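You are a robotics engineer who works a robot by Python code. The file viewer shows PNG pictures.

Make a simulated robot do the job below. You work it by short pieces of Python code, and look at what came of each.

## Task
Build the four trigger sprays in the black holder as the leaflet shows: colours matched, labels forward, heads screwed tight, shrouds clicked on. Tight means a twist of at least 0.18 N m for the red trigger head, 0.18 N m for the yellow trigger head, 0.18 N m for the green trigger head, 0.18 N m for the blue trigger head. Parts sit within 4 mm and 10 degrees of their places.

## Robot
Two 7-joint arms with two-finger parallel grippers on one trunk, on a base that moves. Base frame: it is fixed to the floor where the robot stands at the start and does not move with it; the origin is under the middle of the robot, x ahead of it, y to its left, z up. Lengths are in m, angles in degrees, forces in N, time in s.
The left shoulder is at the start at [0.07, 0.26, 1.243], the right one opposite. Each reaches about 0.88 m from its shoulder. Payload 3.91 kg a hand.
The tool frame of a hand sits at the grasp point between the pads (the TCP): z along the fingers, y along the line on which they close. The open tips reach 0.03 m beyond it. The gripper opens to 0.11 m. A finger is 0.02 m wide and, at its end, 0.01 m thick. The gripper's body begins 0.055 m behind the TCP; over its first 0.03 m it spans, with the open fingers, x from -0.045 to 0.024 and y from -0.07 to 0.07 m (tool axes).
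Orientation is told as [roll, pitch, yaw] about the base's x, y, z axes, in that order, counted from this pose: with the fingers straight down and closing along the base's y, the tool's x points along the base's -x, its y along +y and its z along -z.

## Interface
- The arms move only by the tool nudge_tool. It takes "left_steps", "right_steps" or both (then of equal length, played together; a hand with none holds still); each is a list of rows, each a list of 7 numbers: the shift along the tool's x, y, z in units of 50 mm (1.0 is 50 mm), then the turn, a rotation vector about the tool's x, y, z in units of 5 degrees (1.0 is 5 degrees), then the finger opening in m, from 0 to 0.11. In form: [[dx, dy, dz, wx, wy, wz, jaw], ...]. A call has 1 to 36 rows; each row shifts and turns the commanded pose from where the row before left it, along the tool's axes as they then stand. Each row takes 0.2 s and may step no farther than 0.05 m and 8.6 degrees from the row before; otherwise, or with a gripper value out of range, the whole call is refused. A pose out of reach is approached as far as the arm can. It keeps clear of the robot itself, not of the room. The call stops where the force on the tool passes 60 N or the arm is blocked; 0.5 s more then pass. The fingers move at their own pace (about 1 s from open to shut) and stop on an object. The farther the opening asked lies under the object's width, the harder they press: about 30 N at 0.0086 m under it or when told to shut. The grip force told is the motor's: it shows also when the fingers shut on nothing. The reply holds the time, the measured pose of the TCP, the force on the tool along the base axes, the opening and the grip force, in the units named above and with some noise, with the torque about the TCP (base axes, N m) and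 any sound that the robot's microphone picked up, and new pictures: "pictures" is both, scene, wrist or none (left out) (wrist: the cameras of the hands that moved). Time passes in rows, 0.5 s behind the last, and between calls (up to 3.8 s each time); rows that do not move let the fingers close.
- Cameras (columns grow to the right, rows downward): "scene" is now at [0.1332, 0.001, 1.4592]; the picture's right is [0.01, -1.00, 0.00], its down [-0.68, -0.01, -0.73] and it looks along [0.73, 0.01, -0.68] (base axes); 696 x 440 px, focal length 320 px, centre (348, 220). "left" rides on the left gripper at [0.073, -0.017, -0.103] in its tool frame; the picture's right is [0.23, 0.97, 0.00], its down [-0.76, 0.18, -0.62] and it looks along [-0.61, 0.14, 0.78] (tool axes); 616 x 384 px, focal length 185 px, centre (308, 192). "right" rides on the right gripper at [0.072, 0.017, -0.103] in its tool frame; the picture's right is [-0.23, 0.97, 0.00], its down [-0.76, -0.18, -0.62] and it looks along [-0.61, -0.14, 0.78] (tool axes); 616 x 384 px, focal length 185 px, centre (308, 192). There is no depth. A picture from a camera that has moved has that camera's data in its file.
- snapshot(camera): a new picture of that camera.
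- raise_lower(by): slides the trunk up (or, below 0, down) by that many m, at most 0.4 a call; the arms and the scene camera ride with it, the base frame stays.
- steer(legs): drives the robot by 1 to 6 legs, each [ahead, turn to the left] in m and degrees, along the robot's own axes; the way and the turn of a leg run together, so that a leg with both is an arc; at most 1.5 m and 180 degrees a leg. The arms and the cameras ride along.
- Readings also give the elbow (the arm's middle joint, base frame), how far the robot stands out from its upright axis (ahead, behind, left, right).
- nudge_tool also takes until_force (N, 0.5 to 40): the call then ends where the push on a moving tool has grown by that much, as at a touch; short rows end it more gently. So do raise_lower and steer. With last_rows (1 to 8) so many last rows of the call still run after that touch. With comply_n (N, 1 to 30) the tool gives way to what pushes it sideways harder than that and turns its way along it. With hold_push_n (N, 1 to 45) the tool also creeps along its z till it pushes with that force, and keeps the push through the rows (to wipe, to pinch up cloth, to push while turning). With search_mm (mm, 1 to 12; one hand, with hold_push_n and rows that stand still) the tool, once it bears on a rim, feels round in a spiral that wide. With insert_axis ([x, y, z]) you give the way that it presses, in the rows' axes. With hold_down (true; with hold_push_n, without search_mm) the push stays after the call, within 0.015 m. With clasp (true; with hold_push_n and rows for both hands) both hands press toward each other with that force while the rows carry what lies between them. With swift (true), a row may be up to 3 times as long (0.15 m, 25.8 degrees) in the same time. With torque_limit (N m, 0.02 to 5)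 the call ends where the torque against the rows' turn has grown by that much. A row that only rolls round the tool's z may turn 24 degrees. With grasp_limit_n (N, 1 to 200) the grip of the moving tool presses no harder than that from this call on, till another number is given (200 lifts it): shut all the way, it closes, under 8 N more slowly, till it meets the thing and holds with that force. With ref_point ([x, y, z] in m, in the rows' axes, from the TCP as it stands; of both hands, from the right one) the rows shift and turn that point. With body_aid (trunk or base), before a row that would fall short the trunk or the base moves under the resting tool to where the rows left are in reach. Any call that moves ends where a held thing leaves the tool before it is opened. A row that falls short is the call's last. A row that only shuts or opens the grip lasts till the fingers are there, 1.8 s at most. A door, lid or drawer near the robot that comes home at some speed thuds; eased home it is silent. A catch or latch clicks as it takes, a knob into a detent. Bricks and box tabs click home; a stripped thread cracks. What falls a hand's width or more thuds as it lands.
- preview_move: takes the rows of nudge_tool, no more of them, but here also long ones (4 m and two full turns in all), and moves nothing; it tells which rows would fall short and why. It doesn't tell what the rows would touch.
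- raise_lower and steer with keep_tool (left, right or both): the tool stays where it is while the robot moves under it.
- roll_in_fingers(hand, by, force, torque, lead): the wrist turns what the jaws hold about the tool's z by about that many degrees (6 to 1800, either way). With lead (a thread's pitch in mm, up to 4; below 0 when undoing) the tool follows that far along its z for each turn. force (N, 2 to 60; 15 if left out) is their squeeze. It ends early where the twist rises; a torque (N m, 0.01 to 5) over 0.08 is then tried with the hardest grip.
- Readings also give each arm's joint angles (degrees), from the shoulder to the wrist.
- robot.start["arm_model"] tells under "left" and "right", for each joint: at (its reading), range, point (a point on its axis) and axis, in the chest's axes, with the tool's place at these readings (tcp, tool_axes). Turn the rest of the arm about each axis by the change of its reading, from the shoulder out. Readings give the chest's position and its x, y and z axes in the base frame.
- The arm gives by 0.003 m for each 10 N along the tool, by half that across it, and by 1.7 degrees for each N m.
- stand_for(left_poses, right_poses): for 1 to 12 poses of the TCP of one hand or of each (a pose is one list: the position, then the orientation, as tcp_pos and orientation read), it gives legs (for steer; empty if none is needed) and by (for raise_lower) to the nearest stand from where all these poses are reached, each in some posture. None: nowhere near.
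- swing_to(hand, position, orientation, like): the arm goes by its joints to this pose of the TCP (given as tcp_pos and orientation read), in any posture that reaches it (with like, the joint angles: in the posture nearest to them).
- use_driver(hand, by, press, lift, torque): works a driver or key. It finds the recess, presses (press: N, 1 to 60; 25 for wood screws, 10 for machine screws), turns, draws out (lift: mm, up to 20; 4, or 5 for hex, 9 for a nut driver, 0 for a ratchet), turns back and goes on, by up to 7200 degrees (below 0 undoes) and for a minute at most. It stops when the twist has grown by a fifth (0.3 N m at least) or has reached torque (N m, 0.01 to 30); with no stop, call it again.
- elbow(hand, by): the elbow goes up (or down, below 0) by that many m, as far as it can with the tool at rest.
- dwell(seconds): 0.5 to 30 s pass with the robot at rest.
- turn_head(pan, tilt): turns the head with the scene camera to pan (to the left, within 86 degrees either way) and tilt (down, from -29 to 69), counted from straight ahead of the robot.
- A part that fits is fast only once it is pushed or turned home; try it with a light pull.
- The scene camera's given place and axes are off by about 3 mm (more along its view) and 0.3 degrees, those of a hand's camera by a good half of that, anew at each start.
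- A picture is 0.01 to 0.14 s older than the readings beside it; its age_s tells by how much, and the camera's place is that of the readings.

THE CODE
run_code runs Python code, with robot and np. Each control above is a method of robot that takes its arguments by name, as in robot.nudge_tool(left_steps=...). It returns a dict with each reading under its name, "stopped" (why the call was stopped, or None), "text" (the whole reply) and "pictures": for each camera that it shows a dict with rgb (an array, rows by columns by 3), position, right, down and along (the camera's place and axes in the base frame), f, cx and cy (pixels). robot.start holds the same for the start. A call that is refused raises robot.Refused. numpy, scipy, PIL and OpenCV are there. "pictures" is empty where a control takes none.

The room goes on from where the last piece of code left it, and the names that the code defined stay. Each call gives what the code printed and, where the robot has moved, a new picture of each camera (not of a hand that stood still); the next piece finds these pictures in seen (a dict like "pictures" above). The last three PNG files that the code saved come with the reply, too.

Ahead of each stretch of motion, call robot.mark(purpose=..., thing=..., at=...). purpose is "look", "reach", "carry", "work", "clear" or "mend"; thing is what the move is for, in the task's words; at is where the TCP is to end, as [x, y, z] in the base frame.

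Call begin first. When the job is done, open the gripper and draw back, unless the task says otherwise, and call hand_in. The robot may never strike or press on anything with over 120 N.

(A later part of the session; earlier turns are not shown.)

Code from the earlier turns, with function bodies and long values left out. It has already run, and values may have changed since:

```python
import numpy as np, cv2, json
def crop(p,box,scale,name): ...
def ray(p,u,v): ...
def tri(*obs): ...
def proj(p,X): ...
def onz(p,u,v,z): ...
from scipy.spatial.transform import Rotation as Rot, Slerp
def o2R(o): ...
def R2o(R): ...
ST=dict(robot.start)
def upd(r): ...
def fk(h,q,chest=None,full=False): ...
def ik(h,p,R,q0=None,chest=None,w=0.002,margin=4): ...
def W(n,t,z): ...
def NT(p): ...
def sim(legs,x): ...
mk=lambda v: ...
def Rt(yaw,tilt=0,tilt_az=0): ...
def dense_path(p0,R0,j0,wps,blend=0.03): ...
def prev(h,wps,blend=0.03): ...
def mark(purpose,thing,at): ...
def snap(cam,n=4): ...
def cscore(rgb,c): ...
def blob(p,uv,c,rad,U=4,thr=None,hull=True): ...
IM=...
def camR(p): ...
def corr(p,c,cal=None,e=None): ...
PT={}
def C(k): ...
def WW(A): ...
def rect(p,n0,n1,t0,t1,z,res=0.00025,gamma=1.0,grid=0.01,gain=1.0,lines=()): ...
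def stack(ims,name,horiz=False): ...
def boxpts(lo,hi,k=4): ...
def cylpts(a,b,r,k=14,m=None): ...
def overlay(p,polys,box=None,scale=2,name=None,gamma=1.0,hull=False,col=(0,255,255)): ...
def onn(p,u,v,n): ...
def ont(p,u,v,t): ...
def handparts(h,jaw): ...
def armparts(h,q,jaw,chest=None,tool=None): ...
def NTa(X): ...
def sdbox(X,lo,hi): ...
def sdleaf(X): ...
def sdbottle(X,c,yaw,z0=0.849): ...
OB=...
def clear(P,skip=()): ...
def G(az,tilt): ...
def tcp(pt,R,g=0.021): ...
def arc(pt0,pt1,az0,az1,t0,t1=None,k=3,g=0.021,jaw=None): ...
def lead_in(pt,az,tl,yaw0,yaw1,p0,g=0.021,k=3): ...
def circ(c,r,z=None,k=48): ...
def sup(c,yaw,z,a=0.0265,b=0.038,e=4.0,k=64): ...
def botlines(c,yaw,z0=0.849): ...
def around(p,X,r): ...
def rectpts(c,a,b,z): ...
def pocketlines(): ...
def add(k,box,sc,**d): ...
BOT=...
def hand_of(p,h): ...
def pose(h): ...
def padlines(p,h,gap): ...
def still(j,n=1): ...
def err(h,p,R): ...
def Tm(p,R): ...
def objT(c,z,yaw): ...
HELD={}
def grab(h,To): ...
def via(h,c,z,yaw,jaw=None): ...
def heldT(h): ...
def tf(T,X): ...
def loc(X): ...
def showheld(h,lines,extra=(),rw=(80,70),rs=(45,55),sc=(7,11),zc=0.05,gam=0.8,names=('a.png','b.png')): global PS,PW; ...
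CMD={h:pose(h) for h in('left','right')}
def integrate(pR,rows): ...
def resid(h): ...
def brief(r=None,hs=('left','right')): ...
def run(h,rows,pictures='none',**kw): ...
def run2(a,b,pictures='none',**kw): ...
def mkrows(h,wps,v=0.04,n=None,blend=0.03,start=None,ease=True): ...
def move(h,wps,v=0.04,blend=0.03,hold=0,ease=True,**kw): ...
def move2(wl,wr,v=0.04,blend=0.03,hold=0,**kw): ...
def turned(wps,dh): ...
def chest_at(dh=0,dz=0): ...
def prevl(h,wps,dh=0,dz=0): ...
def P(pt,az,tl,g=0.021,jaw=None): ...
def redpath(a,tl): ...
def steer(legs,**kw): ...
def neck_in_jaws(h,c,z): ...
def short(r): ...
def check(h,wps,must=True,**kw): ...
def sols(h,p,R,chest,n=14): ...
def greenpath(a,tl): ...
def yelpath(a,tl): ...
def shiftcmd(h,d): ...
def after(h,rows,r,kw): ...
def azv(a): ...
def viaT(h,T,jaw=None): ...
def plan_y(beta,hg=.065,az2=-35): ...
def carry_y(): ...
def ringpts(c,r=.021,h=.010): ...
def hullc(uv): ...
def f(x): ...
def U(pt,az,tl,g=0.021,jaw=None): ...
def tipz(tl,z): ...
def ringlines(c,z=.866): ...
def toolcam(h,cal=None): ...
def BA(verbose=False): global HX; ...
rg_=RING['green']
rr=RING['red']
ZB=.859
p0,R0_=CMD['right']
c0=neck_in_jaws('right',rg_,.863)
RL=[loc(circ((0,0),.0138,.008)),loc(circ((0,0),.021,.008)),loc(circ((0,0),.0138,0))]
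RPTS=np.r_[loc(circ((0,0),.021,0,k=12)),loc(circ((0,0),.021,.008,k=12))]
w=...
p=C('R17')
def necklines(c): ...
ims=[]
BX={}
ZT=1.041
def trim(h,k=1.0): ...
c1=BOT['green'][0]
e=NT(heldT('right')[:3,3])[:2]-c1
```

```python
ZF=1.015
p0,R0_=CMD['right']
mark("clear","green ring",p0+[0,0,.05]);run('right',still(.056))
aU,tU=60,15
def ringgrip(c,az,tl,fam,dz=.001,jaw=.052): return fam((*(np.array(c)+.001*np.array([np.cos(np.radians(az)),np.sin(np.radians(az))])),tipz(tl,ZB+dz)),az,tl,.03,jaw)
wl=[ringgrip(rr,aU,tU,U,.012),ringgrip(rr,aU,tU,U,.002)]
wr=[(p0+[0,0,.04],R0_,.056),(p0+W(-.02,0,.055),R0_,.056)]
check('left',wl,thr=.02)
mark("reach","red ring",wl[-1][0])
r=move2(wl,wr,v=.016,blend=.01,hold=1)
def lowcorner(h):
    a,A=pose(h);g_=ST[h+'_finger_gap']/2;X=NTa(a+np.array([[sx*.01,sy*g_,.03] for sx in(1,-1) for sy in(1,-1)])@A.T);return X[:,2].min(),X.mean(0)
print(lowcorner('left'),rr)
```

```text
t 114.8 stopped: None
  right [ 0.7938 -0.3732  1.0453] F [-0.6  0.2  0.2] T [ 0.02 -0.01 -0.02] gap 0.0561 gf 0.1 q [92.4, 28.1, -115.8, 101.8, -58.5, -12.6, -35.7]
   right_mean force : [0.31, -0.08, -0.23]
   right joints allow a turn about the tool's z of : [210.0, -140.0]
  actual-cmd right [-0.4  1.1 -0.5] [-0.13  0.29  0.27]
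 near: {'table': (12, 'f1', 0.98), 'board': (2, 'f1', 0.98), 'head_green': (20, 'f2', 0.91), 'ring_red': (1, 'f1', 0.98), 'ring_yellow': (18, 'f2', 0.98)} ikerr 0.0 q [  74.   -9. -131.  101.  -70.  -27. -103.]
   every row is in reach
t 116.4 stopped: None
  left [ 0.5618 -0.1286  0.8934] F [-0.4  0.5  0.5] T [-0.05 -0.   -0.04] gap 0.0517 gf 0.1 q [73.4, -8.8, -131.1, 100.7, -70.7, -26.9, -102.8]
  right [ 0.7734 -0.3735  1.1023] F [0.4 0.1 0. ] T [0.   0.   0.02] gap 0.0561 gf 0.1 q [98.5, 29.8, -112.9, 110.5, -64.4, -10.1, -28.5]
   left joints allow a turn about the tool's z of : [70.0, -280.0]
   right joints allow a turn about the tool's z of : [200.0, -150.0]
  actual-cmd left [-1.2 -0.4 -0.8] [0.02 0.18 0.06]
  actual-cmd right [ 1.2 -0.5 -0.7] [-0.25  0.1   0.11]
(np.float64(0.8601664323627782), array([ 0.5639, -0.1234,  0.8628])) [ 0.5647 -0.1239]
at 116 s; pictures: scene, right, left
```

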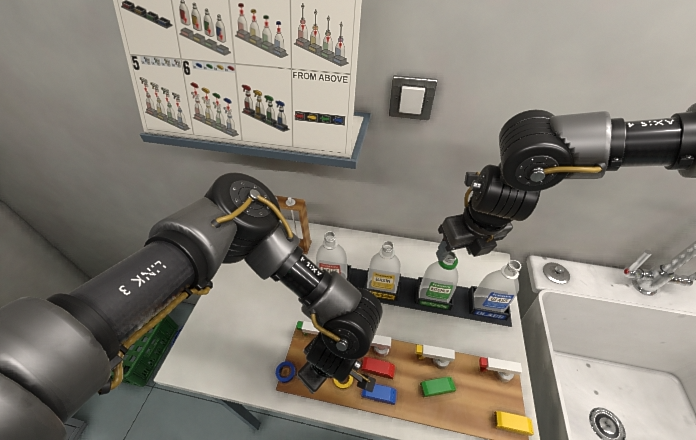

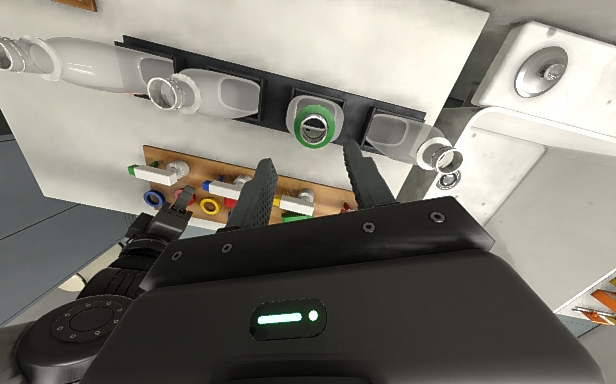

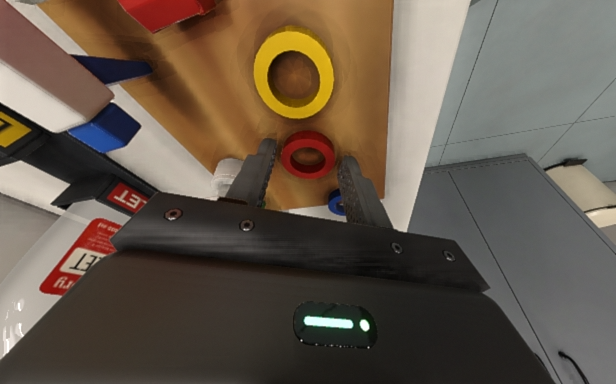

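```python
p0,R0_=CMD['left']
r=run('left',mkrows('left',[(p0+[0,0,-.0006],R0_)],v=.005)+still(0),grasp_limit_n=18)
assert .037<ST['left_finger_gap']<.045
c0=neck_in_jaws('left',rr,.863);print(c0,rr,lowcorner('left'))
grab('left',objT(c0,ZB,0));OB.pop('ring_red')
IM['R18']=(snap('right',4),'right',1);IM['P18']=(snap('scene',4),'scene',1)
def necklines(c): return [circ(c,.013,ZT),circ(c,.0117,ZT),circ(c,.0187,ZF)]
p=C('R18');ims=[];BX={}
for c in('red','yellow','green','blue'):
    BX[c]=around(p,W(*BOT[c][0],1.035),(30,24));ims.append(overlay(p,necklines(BOT[c][0]),BX[c],13))
stack([stack(ims[:2],None,True),stack(ims[2:],None,True)],'a.png');print(BX)
c1=BOT['red'][0]
w=[via('left',c0,.90,0),via('left',(.58,-.122),.96,-5),via('left',(.72,-.105),1.07,-33),via('left',c1,1.068,-38),via('left',c1,1.048,-38)]
check('left',w+[via('left',c1,1.015,-38)],held=tf(HELD['left'],RPTS),blend=.02,thr=.03,skip=['bot_red'])
```

```text
t 117.7 stopped: None
  left [ 0.5622 -0.1285  0.8933] F [-0.7  0.2  0.9] T [-0.01 -0.02 -0.03] gap 0.0404 gf 17.9 q [73.4, -8.8, -131.1, 100.6, -70.6, -26.9, -102.9]
   left joints allow a turn about the tool's z of : [70.0, -280.0]
  actual-cmd left [-0.8 -0.4 -0.3] [0.02 0.2  0.07]
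[ 0.5642 -0.1236] [ 0.5647 -0.1239] (np.float64(0.8600639812572491), array([ 0.5643, -0.1234,  0.8627]))
{'red': (0, 32, 35, 80), 'yellow': (137, 70, 197, 118), 'green': (283, 106, 343, 154), 'blue': (414, 136, 474, 184)}
 near: {'shelf': (13, 'j7', 0.9), 'table': (10, 'held', 0.0), 'board': (0, 'held', 0.0), 'head_blue': (26, 'body', 0.0), 'ring_yellow': (17, 'held', 0.0), 'leaflet': (24, 'j7', 0.9)} ikerr 0.0 q [  97.    0. -126.   84.  -57.   -4. -171.]
   every row is in reach
at 118 s; pictures: scene, left, a.png
```

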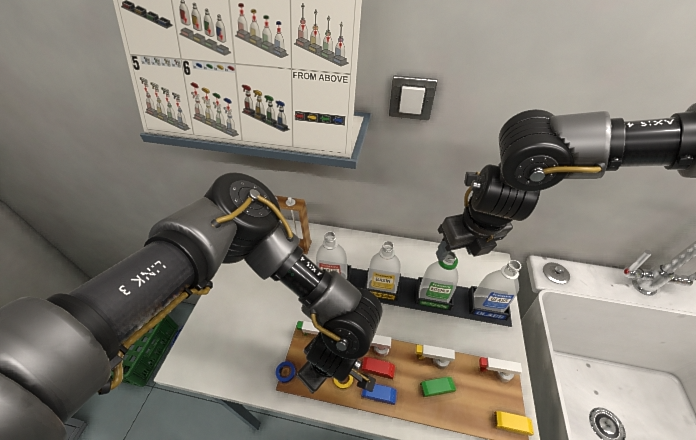

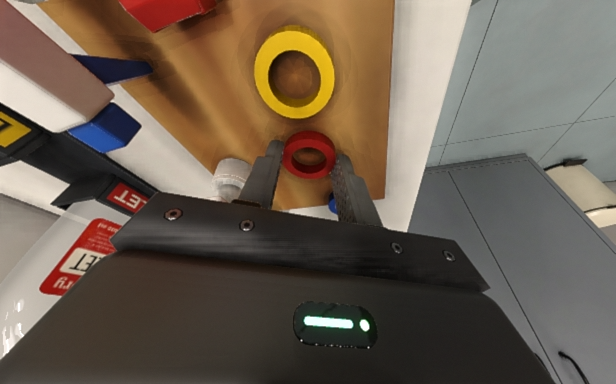

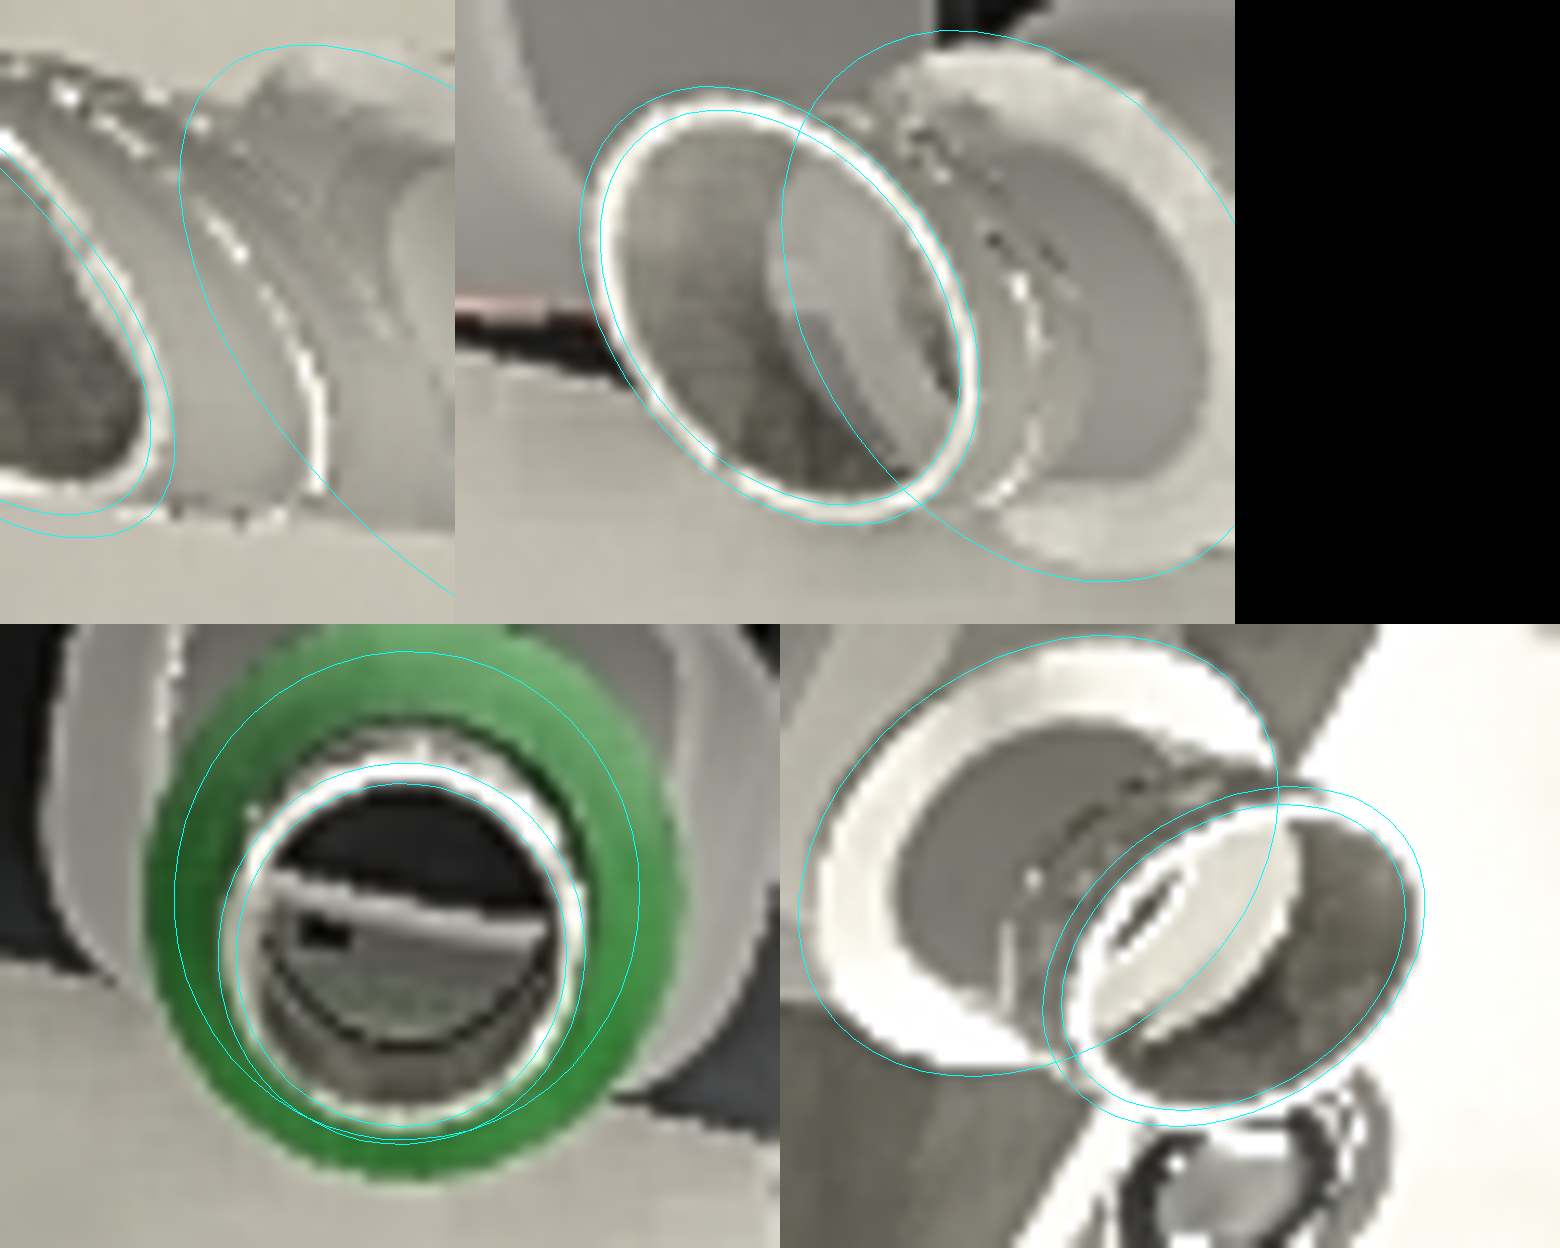

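```python
p=C('R18')
for c,d in dict(yellow=(.6,.4),green=(.2,-.4),blue=(.6,.6),red=(0,-1.3)).items():
    x=NT(onz(p,*(proj(p,W(*BOT[c][0],ZT))+d),ZT))[:2];print(c,x,BOT[c][0])
    if c=='red': x=(x+BOT[c][0])/2
    BOT[c]=(x,180,.8555)
c1=BOT['red'][0]
w=[via('left',c0,.90,0),via('left',(.58,-.122),.96,-5),via('left',(.72,-.105),1.07,-33),via('left',c1,1.066,-38),via('left',c1,1.047,-38)]
mark("carry","red ring",via('left',c1,1.015,-38)[0])
r=move('left',w,v=0.036,blend=.02,hold=1)
print(NT(heldT('left')[:3,3]),c1)
def nowclear(h,thr=.05): print({k:(round(v*1000),pk) for k,(v,pk) in clear(armparts(h,ST[h+'_joint angles'],ST[h+'_finger_gap'],None,pose(h))).items() if v<thr})
nowclear('left')
showheld('left',RL,necklines(c1),rw=(50,45),rs=(35,35),sc=(13,14),zc=0.0)
p=corr(snap('right',3),'right');T=heldT('left');overlay(p,[tf(T,x) for x in RL]+necklines(c1),(0,10,90,110),11,'c.png')
```

```text
yellow [ 0.7993 -0.2366] [ 0.7995 -0.2361]
green [ 0.7981 -0.3725] [ 0.7977 -0.3724]
blue [ 0.7986 -0.5059] [ 0.799 -0.505]
red [ 0.8005 -0.101 ] [ 0.7995 -0.1005]
t 120.5 stopped: None
  left [ 0.7938 -0.1027  1.0806] F [ 0.  -0.3 -0.2] T [-0.02 -0.   -0.02] gap 0.0404 gf 17.9 q [100.6, 1.1, -124.0, 86.8, -59.6, -2.4, -169.6]
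   left joints allow a turn about the tool's z of : [10.0, -350.0]
  actual-cmd left [0.7 0.5 1.8] [-0.15 -0.15  0.47]
[ 0.8008 -0.1002  1.0488] [ 0.8    -0.1008]
{'shelf': (13, 'j6'), 'leaflet': (23, 'j6'), 'bot_red': (9, 'f1')}
boxes (258, 109, 358, 199) (294, 197, 364, 267)
at 121 s; pictures: scene, left, a.png, b.png, c.png
```

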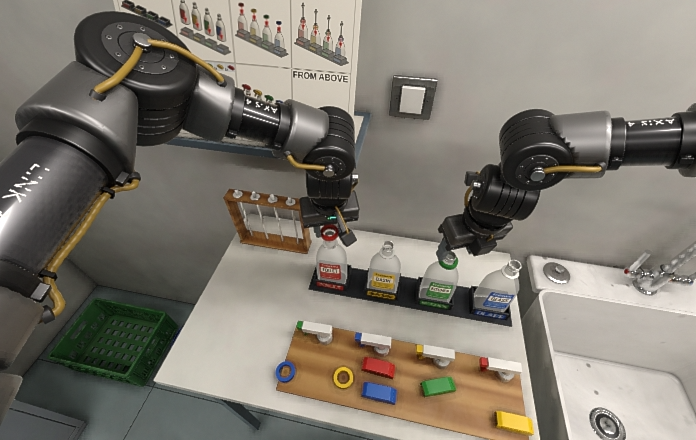

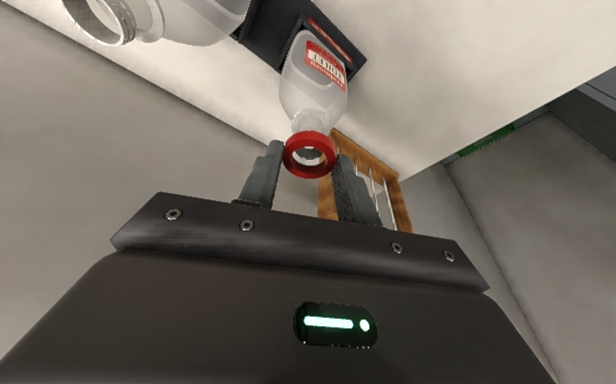

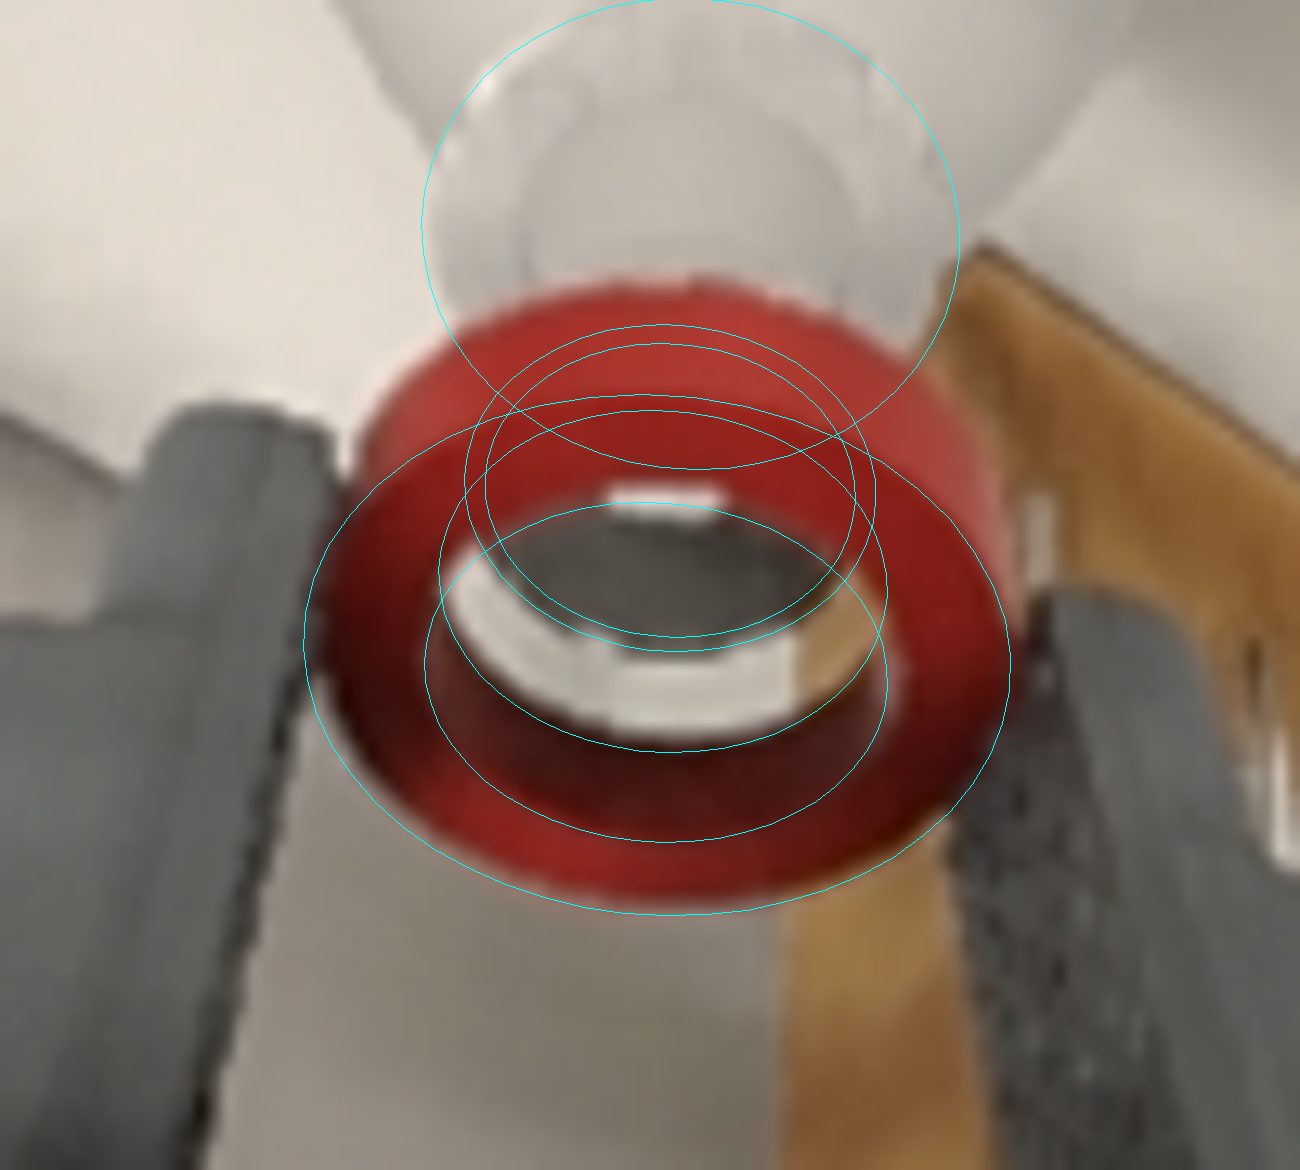

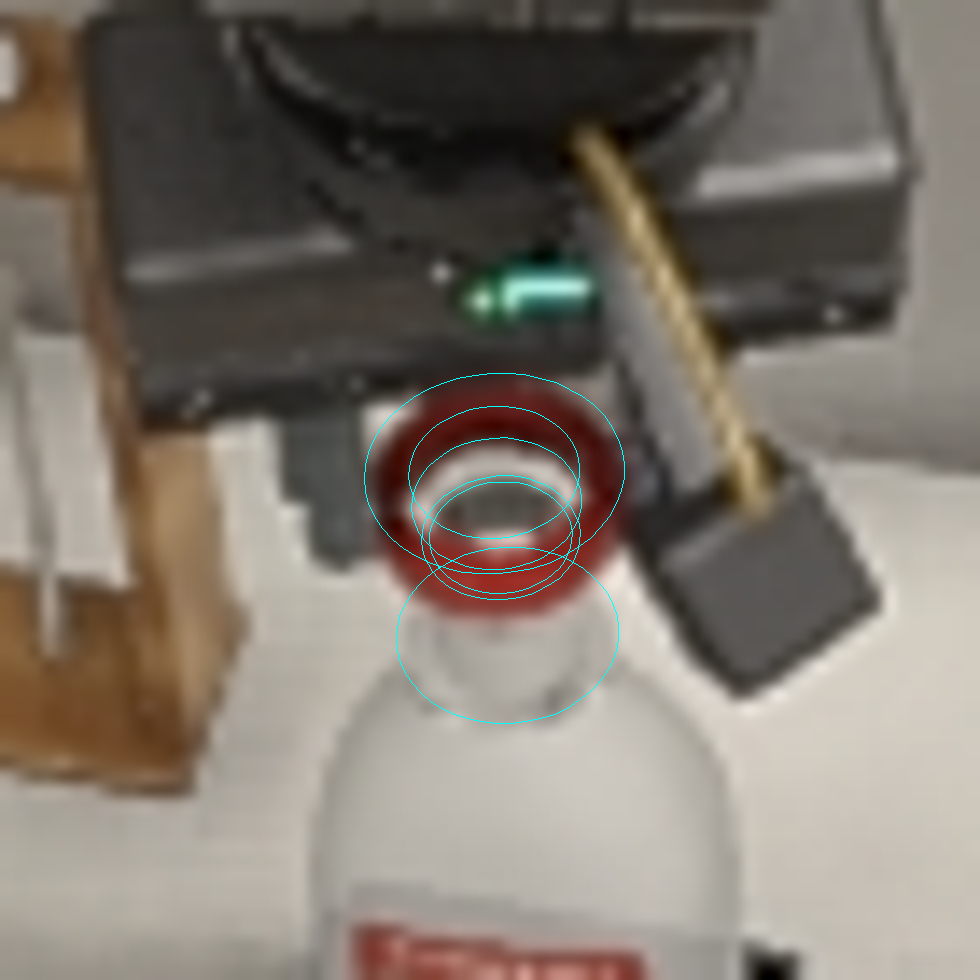

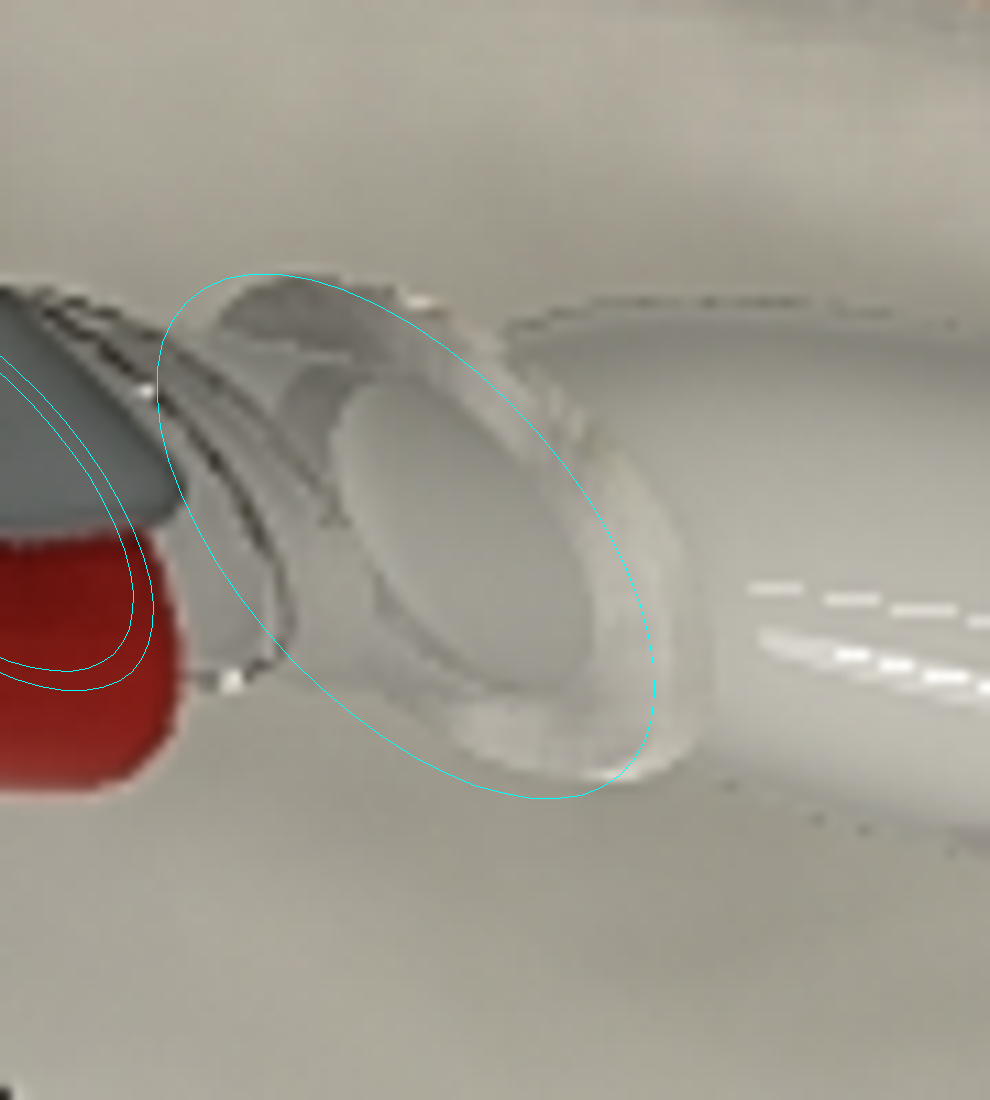

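```python
T=heldT('left');T[:3,3]-=azv(22)*.0011;grab('left',T)
c1=np.array([.8000,-.1010])
r=move('left',[via('left',c1,1.043,-38),via('left',c1,1.008,-38)],v=0.004,blend=0,ease=False,until_force=2)
print(NT(heldT('left')[:3,3]));nowclear('left')
showheld('left',RL,necklines(c1),rw=(50,45),rs=(35,35),sc=(10,12),zc=0.0)
```

```text
t 123.0 stopped: stopped in row 10 (left hand): the force on the tool changed by as much as was asked; the commanded pose now lies on the row's line, as far along as the tool got
  left [ 0.7933 -0.1017  1.0483] F [-0.5  0.5  1.8] T [ 0.    0.   -0.01] gap 0.0404 gf 17.5 q [97.1, 0.3, -125.8, 84.3, -57.5, -4.5, -171.0]
   left joints allow a turn about the tool's z of : [10.0, -350.0]
   stopped in row 10 (left hand) : the force on the tool changed by as much as was asked; the commanded pose now lies on the row's line, as far along as the tool got
  (on the line) actual-cmd left [-1.   0.4 -0.1] [-0.03  0.02 -0.04]
[ 0.799  -0.1006  1.0153]
{'shelf': (15, 'j6'), 'leaflet': (26, 'j6'), 'bot_red': (1, 'f2')}
boxes (259, 108, 359, 198) (294, 207, 364, 277)
at 123 s; pictures: scene, left, a.png, b.png
```

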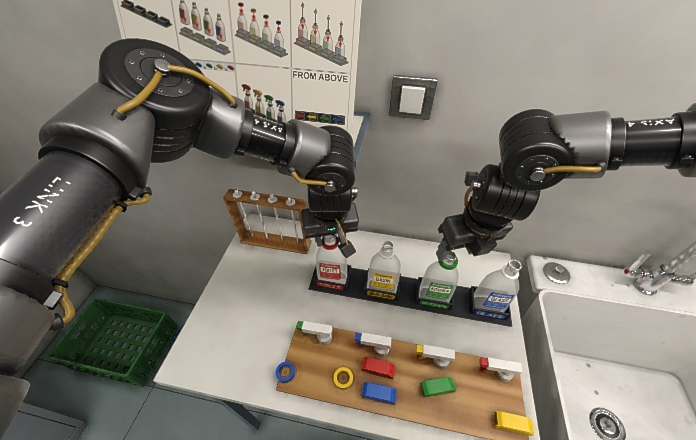

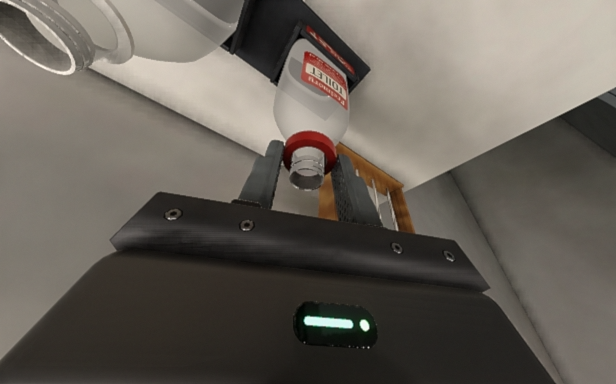

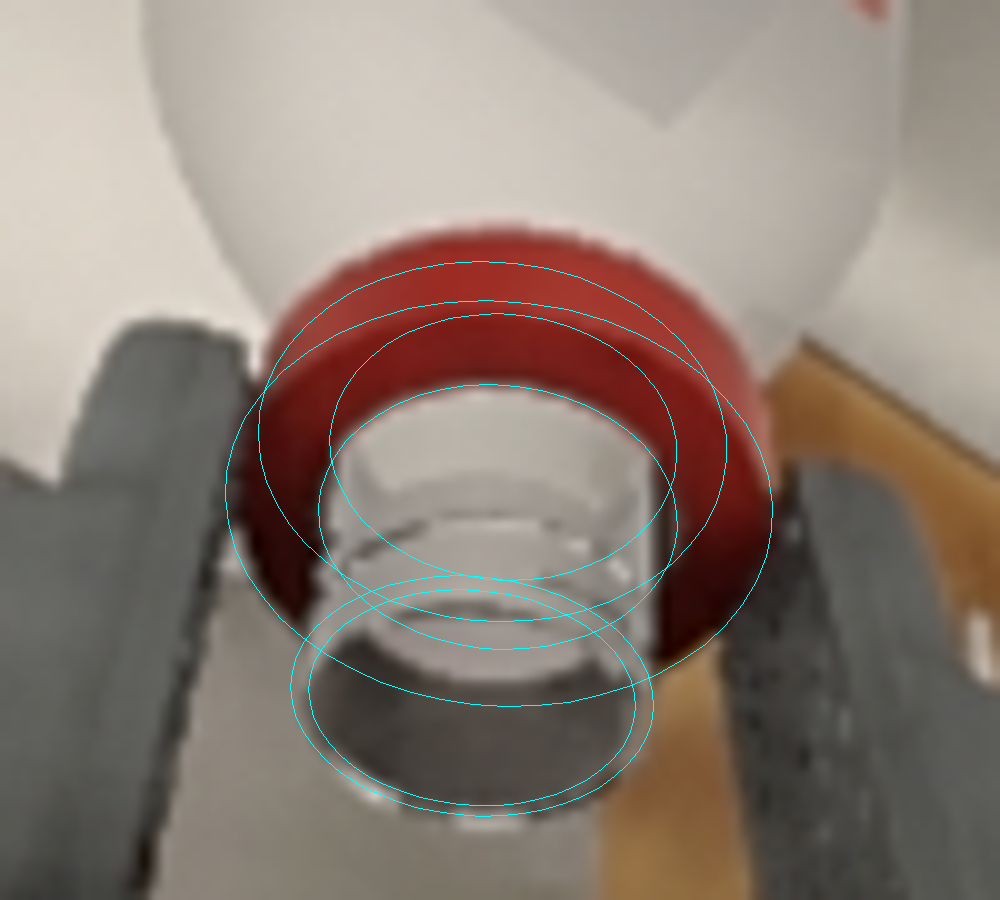

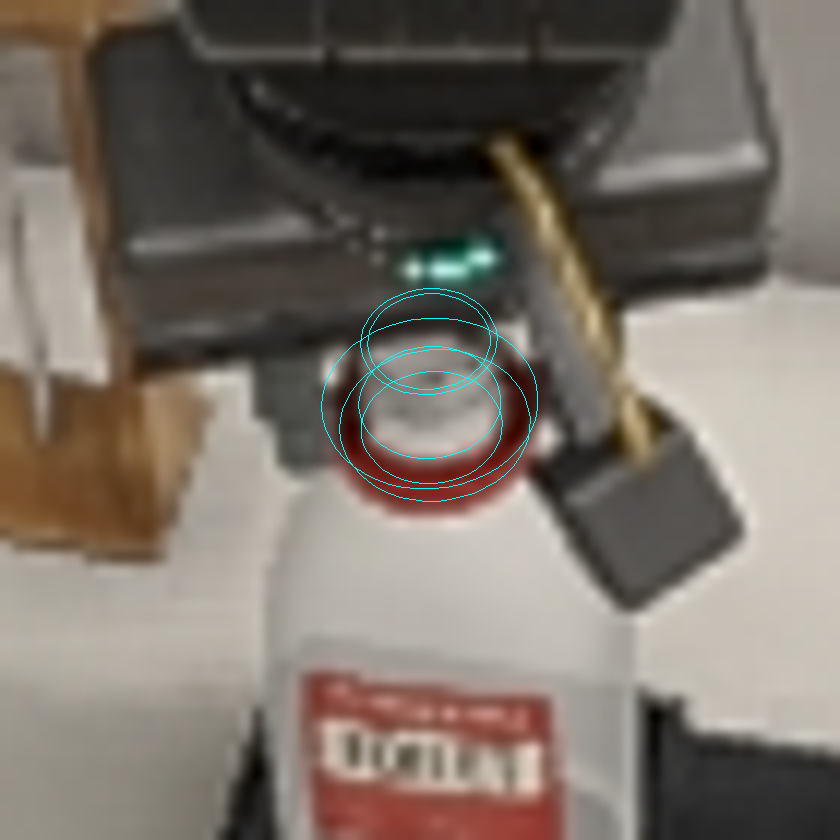

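```python
FL=[NT(PT['fl%d'%i]) for i in range(4)]
def tubelines(c,z=None,zb=.865):
    z=c[2] if z is None else z
    return [circ(c,.012,z),circ(c,.0035,z+.02),WW([[c[0],c[1],z],[c[0],c[1],zb]])]
L=[l for c in FL for l in tubelines(c)]
overlay(C('R9'),L,(0,60,280,200),5.6,'a.png')
stack([overlay(C('L14'),L,(60,115,220,245),6),overlay(C('L13'),L,(0,170,120,300),6)],'b.png',True)
overlay(C('L15'),L,(400,0,616,260),5,'c.png')
```

```text
at 123 s; pictures: a.png, b.png, c.png
```

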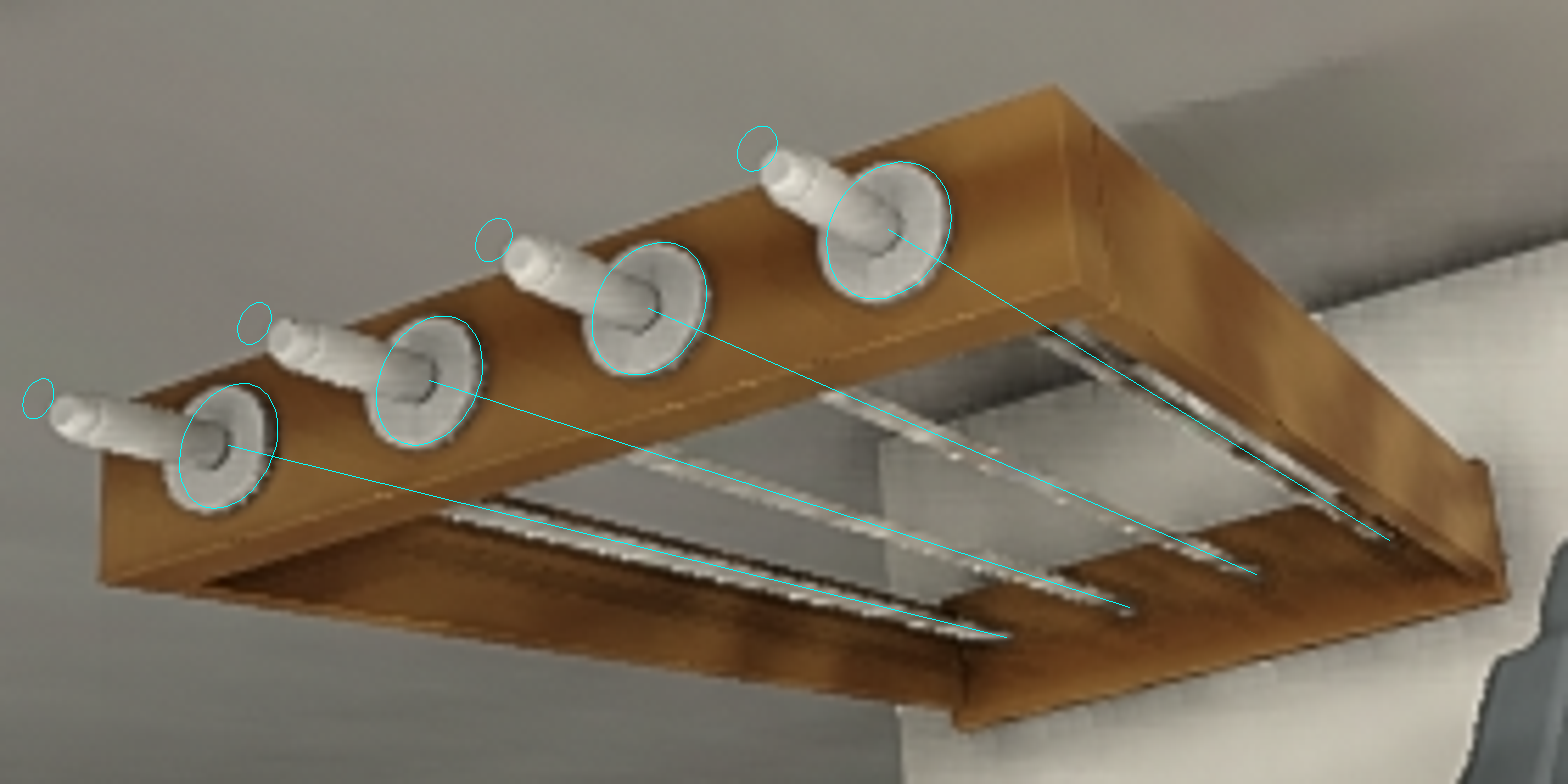

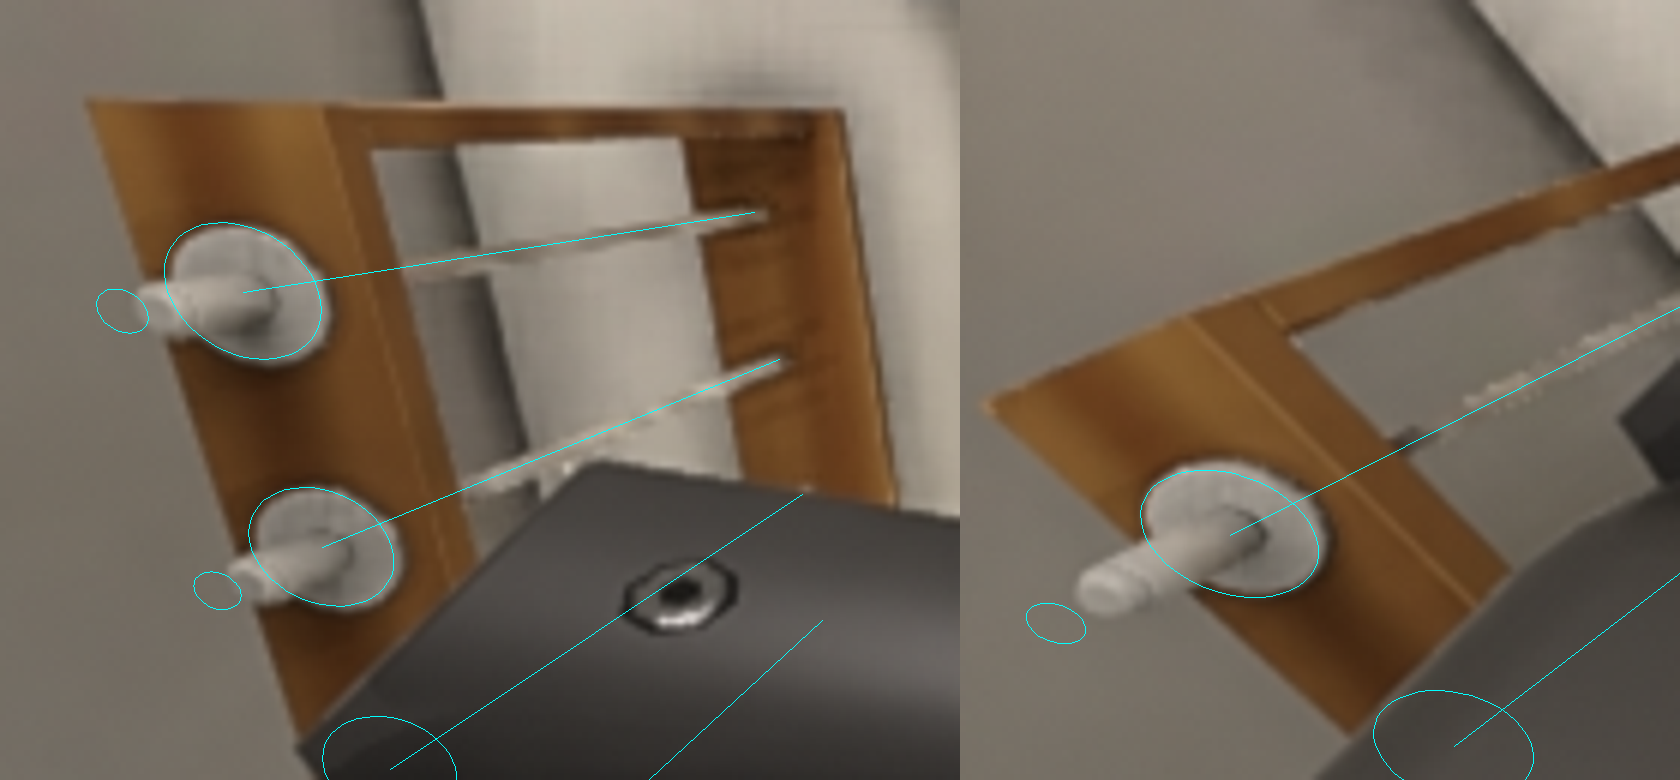

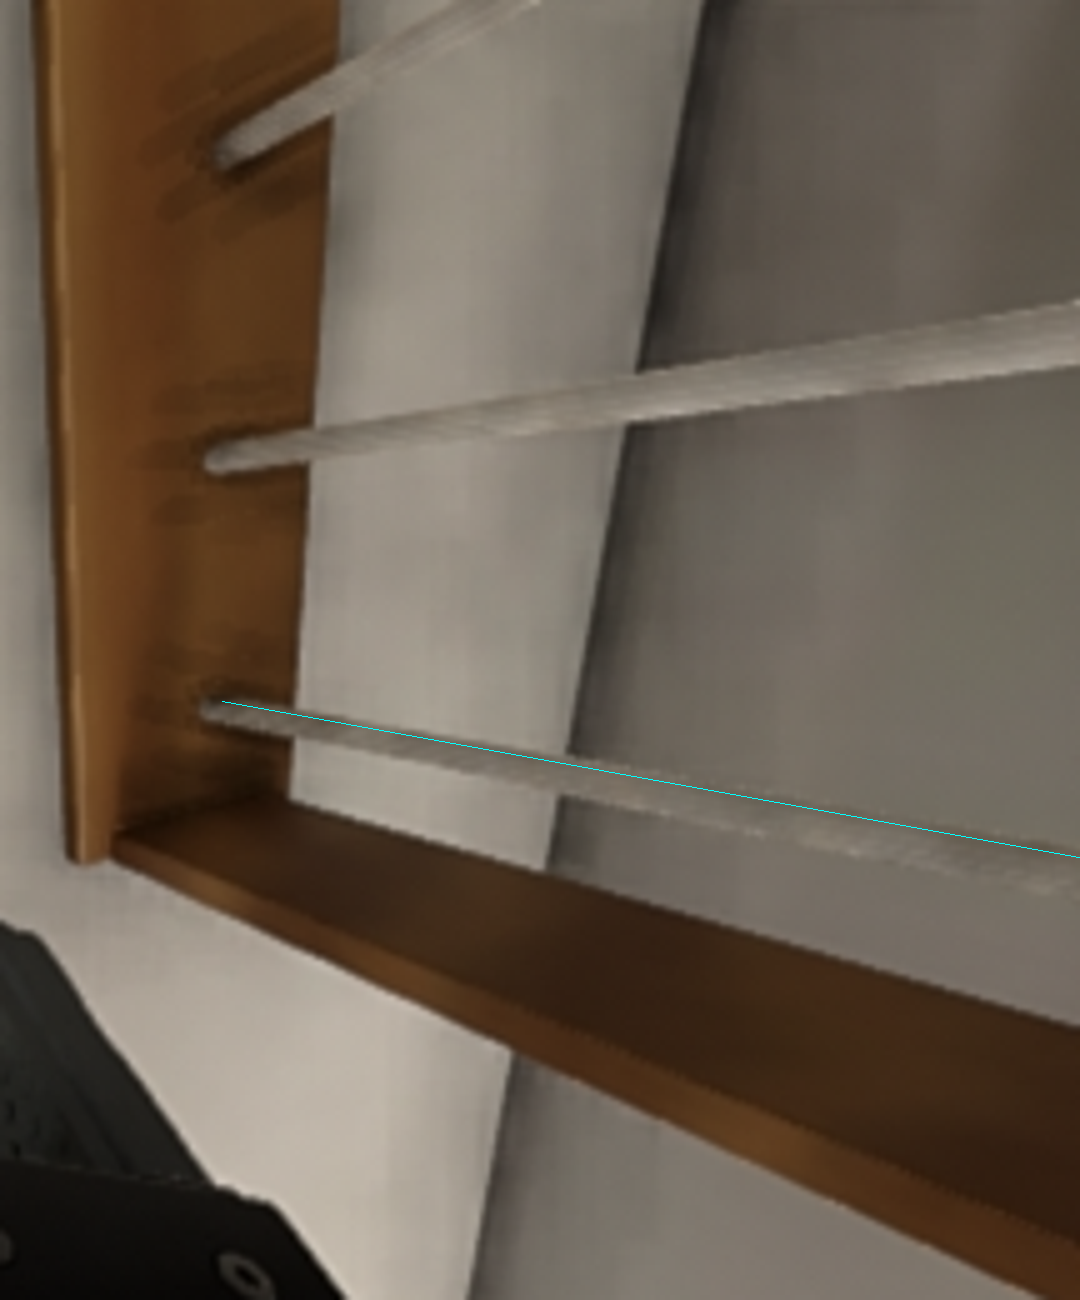

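```python
stack([overlay(C('P11'),[],(330,105,390,175),9),overlay(C('P8'),[],(335,25,395,95),9),overlay(C('P5'),[],(265,25,325,95),9)],'a.png',True)
stack([overlay(C('P11'),[],(125,115,185,165),9),overlay(C('P8'),[],(75,30,135,80),9),overlay(C('P4'),[],(400,280,460,330),9)],'b.png',True)
p0,R0_=CMD['left']
def tube_in(i,az,tl=88):
    c=FL[i];d=np.array([np.cos(np.radians(az)),np.sin(np.radians(az))])
    return [P((*(c[:2]-.045*d),1.053),az,tl,.022,.028),P((*c[:2],1.047),az,tl,.022,.028)]
for az in(-20,0):
    wl=[(p0+[0,0,.042],R0_,.056),(W(.74,-.06,1.11),Rt(60,25,10),.05),(W(.76,.05,1.11),Rt(115,50,-10),.04),P((.80,.16,1.07),az,80,.022,.03)]+tube_in(0,az)
    print(az);check('left',wl,must=False,blend=.02,skip=[('bot_red','f1'),('bot_red','f2')])
    print(prevl('left',wl+[P((.872,.167,1.218),az,94),P((.77,.1,1.218),az,94),P((.78,-.1,1.22),-25,94),P((.8,-.1,1.054),-25,88)]))
for dz in(0,-.08,-.16):
    for c,az in(('green',-30),('green',-45),('blue',-35),('blue',-50)):
        out=[]
        for z in(1.225,1.054):
            w_=P((*BOT[c][0],z),az,88);q,e,er=ik('left',w_[0],w_[1],[60,0,-110,80,30,-40,-100],chest_at(0,dz),margin=1);out.append((round(e*1000,1),np.round(q).astype(int).tolist()))
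        print(dz,c,az,out)
```

```text
-20
 near: {'shelf': (12, 'j6', 0.02), 'rack': (1, 'f1', 1.0), 'leaflet': (22, 'j6', 0.02)} ikerr 0.0 q [  53.   45. -101.   66.   42.    7.  -99.]
   every row is in reach
every row is in reach
0
 near: {'shelf': (12, 'j6', 0.02), 'rack': (1, 'f1', 1.0), 'leaflet': (22, 'j6', 0.02)} ikerr 0.0 q [  52.   42. -103.   76.   50.  -22. -108.]
   every row is in reach
every row is in reach
0 green -30 [(np.float64(0.0), [72, -3, -114, 99, 54, -58, -130]), (np.float64(0.0), [54, -6, -121, 74, 57, -38, -124])]
0 green -45 [(np.float64(0.0), [74, 5, -110, 101, 32, -40, -114]), (np.float64(0.0), [58, 0, -121, 76, 45, -23, -115])]
0 blue -35 [(np.float64(0.0), [71, -19, -110, 78, 34, -53, -112]), (np.float64(1.7), [38, -22, -94, 50, 37, -16, -138])]
0 blue -50 [(np.float64(0.0), [74, -12, -107, 80, 23, -35, -105]), (np.float64(0.0), [55, -19, -120, 50, 36, -16, -105])]
-0.08 green -30 [(np.float64(0.0), [83, -1, -108, 106, 39, -67, -117]), (np.float64(0.0), [61, -4, -118, 88, 57, -47, -130])]
-0.08 green -45 [(np.float64(0.0), [82, 7, -102, 107, 19, -46, -104]), (np.float64(0.0), [66, 3, -116, 90, 41, -31, -117])]
-0.08 blue -35 [(np.float64(0.0), [77, -17, -99, 85, 22, -58, -110]), (np.float64(0.0), [62, -21, -118, 65, 41, -45, -112])]
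-0.08 blue -50 [(np.float64(0.0), [80, -11, -98, 86, 12, -39, -100]), (np.float64(0.0), [65, -15, -115, 68, 32, -26, -107])]
-0.16 green -30 [(np.float64(0.0), [78, 0, -84, 109, 9, -70, -111]), (np.float64(0.0), [70, -3, -114, 98, 55, -57, -130])]
-0.16 green -45 [(np.float64(0.0), [91, 8, -93, 109, 0, -48, -88]), (np.float64(0.0), [73, 5, -111, 100, 33, -39, -114])]
-0.16 blue -35 [(np.float64(0.0), [79, -17, -84, 88, 7, -62, -110]), (np.float64(0.0), [70, -19, -111, 77, 35, -53, -112])]
-0.16 blue -50 [(np.float64(0.0), [87, -11, -88, 89, -2, -41, -93]), (np.float64(0.0), [73, -13, -108, 79, 25, -34, -106])]
at 123 s; pictures: scene, a.png, b.png
```

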